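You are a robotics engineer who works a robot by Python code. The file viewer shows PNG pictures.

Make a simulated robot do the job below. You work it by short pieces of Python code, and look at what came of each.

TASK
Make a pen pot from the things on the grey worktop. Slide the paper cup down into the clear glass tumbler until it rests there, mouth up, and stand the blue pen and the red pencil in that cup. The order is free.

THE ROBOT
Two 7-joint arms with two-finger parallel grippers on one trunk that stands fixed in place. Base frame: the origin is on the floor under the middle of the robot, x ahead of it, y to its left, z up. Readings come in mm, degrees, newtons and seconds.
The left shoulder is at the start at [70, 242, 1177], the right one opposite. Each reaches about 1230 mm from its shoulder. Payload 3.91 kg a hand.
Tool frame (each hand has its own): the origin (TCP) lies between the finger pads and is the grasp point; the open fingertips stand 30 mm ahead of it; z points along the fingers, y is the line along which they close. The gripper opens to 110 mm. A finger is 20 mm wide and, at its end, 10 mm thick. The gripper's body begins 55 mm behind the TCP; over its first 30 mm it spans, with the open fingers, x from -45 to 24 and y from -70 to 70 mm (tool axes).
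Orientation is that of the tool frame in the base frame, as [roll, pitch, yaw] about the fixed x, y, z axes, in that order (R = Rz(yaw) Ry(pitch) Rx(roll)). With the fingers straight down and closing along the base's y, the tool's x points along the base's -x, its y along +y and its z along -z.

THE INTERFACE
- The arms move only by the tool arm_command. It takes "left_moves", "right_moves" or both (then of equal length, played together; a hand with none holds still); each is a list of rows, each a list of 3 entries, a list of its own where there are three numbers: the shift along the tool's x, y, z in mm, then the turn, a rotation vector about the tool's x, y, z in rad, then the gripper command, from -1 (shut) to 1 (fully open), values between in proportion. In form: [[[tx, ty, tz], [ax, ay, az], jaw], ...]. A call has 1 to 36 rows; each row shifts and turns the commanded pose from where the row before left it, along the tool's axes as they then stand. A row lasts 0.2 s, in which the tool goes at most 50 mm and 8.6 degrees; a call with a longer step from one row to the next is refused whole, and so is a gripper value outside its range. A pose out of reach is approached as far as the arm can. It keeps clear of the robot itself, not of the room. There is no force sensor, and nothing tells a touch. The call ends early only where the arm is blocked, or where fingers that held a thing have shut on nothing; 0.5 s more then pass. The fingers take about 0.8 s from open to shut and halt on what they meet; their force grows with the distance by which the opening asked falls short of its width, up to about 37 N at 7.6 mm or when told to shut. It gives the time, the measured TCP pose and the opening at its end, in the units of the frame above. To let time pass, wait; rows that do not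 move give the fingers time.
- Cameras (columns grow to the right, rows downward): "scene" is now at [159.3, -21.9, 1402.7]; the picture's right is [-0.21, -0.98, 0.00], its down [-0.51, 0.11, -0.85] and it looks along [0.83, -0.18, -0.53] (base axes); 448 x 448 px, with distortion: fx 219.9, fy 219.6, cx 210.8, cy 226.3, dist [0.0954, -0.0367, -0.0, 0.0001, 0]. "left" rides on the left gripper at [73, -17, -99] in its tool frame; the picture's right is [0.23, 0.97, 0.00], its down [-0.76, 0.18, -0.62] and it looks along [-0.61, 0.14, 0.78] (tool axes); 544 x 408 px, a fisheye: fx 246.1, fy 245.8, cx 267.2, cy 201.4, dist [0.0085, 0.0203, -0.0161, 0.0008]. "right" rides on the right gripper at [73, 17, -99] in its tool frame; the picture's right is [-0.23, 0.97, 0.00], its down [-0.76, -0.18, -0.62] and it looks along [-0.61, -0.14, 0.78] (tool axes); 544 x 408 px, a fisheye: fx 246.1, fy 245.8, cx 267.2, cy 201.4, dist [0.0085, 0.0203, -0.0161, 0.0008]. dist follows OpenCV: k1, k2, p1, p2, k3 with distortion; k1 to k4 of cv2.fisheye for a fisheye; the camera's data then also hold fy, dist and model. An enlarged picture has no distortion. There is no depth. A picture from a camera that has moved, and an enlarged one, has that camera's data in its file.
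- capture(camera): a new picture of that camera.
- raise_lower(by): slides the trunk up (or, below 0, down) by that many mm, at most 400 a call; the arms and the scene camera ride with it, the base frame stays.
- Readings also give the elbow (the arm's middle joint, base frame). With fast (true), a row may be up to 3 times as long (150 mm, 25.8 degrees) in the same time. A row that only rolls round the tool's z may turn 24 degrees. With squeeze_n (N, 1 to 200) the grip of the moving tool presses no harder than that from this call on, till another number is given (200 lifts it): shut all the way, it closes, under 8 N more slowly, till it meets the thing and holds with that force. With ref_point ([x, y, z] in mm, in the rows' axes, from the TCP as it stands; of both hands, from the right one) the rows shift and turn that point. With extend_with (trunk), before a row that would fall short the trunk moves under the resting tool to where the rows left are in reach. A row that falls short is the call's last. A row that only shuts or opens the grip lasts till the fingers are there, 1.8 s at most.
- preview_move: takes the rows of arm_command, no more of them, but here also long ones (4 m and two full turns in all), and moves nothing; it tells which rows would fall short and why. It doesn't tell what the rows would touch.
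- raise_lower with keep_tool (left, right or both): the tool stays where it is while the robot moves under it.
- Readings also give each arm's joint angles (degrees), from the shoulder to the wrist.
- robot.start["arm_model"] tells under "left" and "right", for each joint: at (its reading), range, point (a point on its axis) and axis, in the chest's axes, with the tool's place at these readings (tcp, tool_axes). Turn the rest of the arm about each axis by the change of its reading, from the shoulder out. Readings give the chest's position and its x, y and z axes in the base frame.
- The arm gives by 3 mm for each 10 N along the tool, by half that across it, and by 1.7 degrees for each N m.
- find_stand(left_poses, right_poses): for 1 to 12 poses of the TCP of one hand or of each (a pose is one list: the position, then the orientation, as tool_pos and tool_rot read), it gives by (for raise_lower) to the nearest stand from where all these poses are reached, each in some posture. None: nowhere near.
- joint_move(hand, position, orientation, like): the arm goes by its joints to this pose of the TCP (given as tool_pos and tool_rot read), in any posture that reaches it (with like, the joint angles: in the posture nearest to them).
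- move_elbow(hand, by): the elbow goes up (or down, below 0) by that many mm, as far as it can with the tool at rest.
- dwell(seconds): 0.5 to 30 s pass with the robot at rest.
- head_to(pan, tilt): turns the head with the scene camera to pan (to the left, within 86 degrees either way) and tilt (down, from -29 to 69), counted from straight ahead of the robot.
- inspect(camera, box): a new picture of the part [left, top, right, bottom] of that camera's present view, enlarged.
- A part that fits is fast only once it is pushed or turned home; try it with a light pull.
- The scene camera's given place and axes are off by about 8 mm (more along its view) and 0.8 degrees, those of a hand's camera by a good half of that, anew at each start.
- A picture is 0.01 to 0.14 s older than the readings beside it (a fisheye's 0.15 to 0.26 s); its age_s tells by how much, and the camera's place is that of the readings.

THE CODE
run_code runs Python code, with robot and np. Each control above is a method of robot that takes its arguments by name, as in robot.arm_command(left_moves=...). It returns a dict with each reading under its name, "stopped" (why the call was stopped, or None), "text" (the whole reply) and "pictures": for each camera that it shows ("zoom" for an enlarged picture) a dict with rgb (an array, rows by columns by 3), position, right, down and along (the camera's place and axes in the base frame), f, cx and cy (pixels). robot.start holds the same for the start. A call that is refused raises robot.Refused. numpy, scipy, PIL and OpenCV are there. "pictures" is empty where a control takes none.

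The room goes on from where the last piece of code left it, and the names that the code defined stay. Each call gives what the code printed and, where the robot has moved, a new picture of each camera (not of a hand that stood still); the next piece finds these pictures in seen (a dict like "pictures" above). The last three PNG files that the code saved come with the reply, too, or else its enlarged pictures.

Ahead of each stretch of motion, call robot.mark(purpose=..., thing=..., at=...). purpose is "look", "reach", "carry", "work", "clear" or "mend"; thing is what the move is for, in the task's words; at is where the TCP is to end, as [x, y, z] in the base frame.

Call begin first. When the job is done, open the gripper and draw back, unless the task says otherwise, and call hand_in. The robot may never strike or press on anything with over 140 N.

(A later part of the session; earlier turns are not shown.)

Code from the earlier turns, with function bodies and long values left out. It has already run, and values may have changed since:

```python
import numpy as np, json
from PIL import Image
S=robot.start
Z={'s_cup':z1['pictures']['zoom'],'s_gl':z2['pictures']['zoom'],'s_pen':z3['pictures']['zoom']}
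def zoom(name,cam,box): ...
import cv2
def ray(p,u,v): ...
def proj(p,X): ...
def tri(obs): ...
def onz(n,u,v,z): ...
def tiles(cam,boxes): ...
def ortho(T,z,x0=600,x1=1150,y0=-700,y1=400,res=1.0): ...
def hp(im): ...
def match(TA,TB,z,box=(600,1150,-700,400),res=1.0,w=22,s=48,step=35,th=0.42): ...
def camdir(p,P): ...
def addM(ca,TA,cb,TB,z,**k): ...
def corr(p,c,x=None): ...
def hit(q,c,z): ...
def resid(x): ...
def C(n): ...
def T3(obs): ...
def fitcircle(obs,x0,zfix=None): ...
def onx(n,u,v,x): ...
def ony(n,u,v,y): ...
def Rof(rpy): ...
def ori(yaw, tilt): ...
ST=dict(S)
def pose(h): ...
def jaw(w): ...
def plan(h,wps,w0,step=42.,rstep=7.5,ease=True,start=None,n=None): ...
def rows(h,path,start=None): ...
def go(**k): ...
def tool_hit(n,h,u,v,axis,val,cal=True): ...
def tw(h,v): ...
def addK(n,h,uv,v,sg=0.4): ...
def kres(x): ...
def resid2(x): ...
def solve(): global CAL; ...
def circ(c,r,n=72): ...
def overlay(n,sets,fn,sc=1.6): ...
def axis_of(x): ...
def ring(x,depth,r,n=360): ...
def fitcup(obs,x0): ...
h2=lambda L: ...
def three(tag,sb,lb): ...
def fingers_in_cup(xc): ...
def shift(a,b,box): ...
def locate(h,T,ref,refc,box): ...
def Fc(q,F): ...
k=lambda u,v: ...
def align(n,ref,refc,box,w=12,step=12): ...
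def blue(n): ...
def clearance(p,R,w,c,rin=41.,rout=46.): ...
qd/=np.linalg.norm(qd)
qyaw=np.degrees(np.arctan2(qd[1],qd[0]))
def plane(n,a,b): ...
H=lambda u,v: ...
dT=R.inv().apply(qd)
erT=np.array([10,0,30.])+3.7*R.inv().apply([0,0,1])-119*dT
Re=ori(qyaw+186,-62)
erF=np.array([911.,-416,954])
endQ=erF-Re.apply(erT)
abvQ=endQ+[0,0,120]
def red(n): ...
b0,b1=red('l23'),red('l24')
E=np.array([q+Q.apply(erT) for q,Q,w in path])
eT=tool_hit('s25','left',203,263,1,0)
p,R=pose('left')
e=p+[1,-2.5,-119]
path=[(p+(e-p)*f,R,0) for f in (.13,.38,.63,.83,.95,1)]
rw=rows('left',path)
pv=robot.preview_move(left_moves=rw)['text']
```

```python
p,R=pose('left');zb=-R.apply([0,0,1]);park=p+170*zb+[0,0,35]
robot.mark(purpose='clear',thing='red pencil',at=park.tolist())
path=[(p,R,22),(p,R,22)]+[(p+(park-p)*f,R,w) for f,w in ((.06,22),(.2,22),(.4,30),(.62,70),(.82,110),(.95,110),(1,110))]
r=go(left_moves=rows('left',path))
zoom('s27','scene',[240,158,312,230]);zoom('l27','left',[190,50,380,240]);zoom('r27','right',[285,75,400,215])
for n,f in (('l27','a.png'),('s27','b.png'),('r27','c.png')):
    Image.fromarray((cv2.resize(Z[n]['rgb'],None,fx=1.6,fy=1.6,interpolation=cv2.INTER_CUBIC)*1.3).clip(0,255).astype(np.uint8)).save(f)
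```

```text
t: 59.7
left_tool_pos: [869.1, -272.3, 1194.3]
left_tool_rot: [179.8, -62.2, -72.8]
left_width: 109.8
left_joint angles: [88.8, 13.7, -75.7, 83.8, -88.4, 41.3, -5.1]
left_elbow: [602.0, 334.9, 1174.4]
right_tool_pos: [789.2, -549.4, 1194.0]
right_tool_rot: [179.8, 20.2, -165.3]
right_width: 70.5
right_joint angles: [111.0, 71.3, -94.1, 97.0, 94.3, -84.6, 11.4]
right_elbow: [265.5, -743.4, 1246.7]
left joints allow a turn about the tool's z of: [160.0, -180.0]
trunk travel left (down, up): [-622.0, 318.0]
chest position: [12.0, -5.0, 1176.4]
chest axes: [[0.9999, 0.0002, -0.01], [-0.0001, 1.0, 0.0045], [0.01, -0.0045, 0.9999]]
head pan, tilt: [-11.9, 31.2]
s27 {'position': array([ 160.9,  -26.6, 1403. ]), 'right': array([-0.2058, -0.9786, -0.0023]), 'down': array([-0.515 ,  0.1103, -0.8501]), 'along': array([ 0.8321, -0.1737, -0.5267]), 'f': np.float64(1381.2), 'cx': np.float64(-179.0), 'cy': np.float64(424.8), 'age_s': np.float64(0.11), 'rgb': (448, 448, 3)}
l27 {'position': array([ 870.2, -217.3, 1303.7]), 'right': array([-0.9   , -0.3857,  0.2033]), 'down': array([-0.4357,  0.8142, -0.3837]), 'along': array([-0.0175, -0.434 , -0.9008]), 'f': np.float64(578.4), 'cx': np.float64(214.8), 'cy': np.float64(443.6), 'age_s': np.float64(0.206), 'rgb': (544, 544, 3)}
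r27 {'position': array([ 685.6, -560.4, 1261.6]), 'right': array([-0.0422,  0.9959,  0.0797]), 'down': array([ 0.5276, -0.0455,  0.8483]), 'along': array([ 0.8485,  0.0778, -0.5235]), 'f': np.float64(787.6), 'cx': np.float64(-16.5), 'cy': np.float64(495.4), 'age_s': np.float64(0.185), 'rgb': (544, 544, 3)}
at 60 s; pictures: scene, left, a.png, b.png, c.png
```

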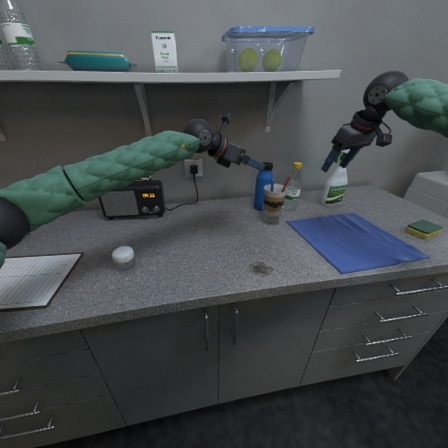

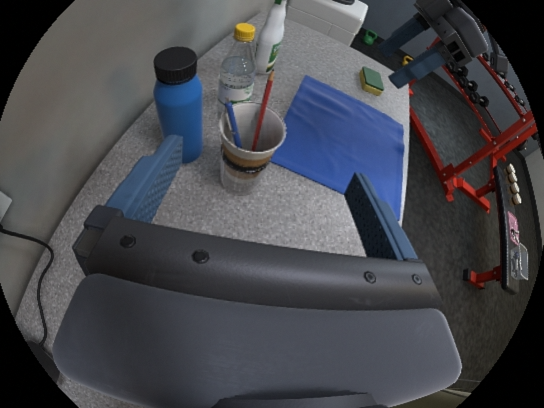

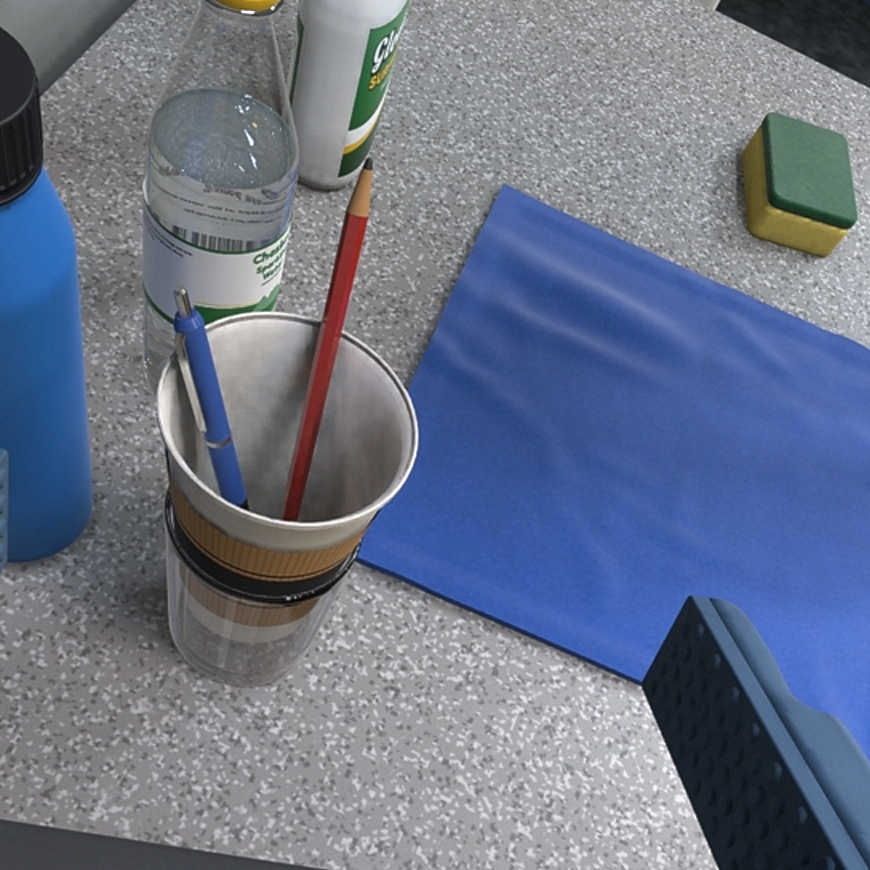

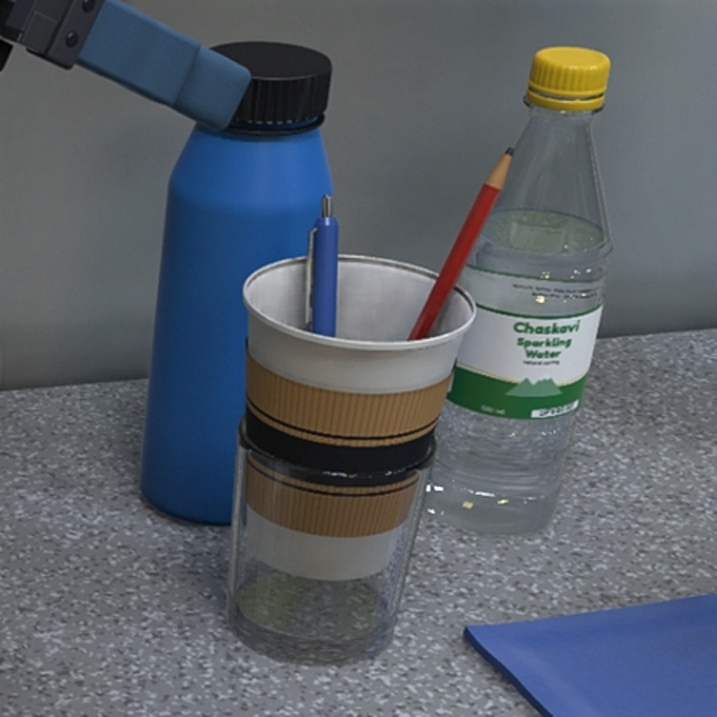

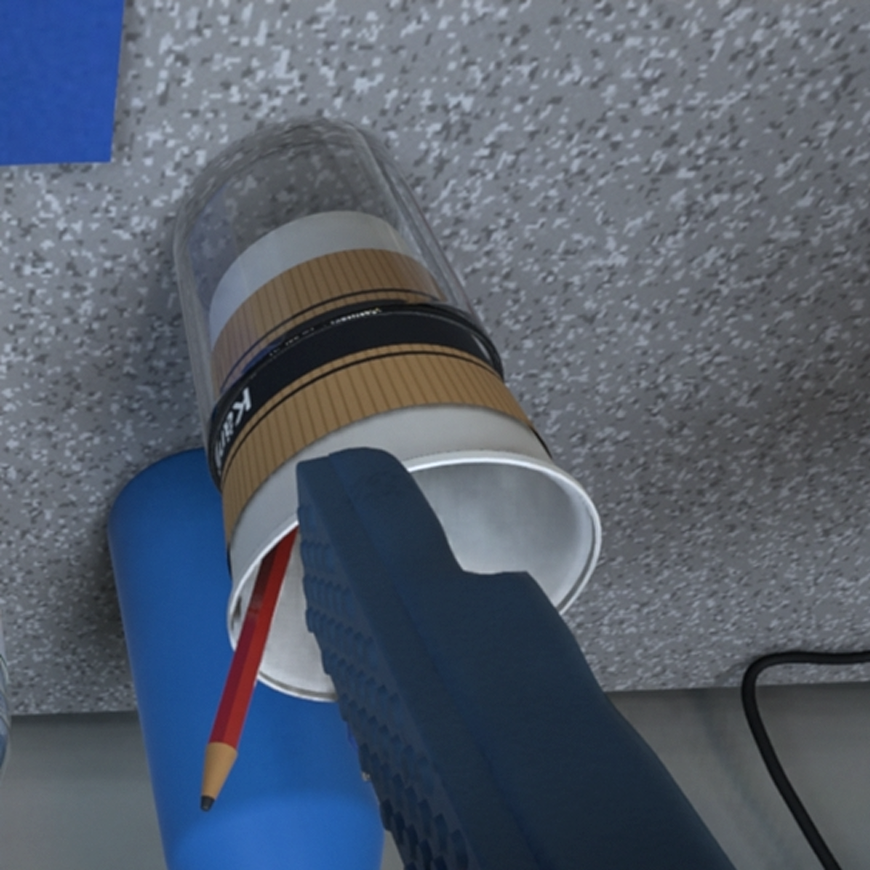

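```python
tp=T3([('l27',*k(369,160)),('s27',*k(512,149)),('r27',*k(206,808))]);print('pencil tip',tp)
def pl(n,a,b):
    _,d1=ray(C(n),*k(*a));_,d2=ray(C(n),*k(*b));v=np.cross(d1,d2);return v/np.linalg.norm(v)
N=np.array([pl('l27',(369,160),(291,517)),pl('s27',(512,149),(418,336)),pl('r27',(206,808),(283,538))]);u=np.linalg.svd(N)[2][-1];u*=np.sign(u[2])
print('pencil lean',np.degrees(np.arccos(u[2])),'eraser',tp[0]-175*u)
print('pen top',T3([('l27',*k(181,292)),('s27',*k(327,197))]))
zoom('s28','scene',[240,158,312,230]);print(shift('s27','s28',(140,80,330,380)))
now=robot.capture(camera='scene')['pictures']['scene']
Image.fromarray(np.hstack([S['pictures']['scene']['rgb'],now['rgb']])).resize((1344,672),Image.BICUBIC).save('a.png')
```

```text
pencil tip (array([ 934.7, -485.3, 1112.6]), [0.8, 0.9, 1.7])
pencil lean 24.18294454573249 eraser [ 913.87611733 -416.7020375   952.95763265]
pen top (array([ 968.9, -427.5, 1084.8]), [0.3, 0.3])
s28 {'position': array([ 160.9,  -26.6, 1403. ]), 'right': array([-0.2058, -0.9786, -0.0023]), 'down': array([-0.515 ,  0.1103, -0.8501]), 'along': array([ 0.8321, -0.1737, -0.5267]), 'f': np.float64(1381.2), 'cx': np.float64(-179.0), 'cy': np.float64(424.8), 'age_s': np.float64(0.11), 'rgb': (448, 448, 3)}
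(1.0, array([-0.01,  0.  ]))
at 60 s; pictures: a.png
```

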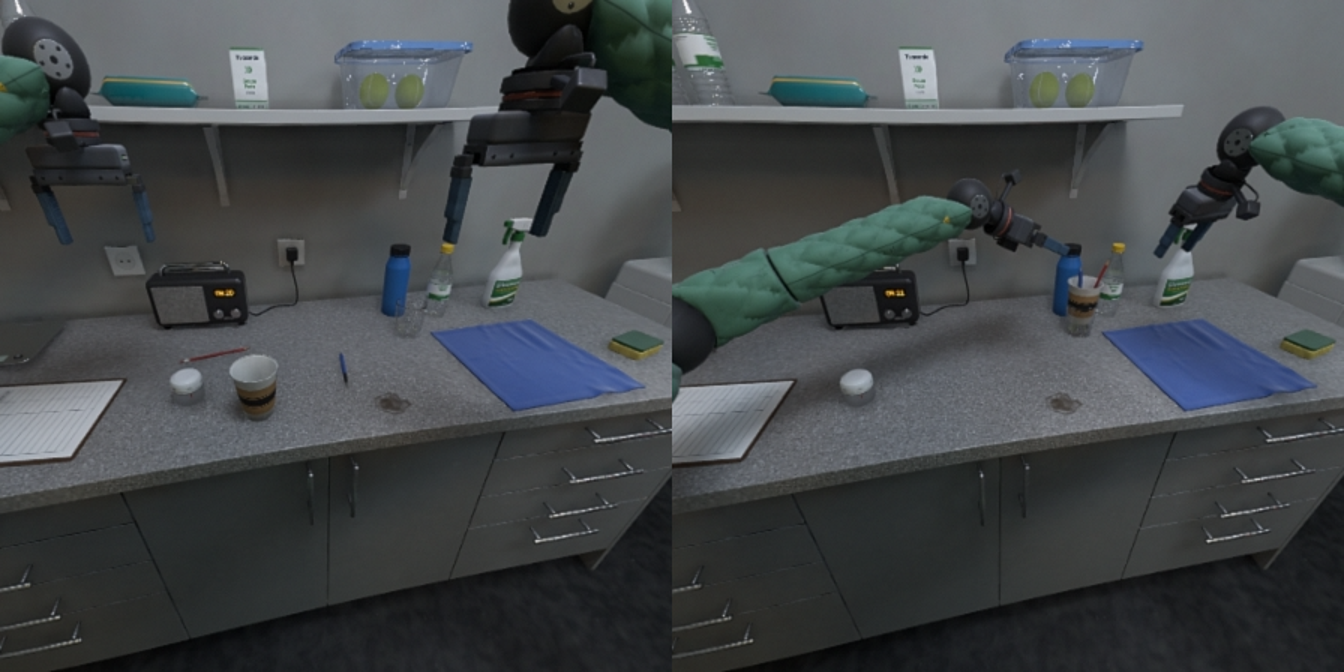

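Request:
hand_in()

```text
Handed in.
```

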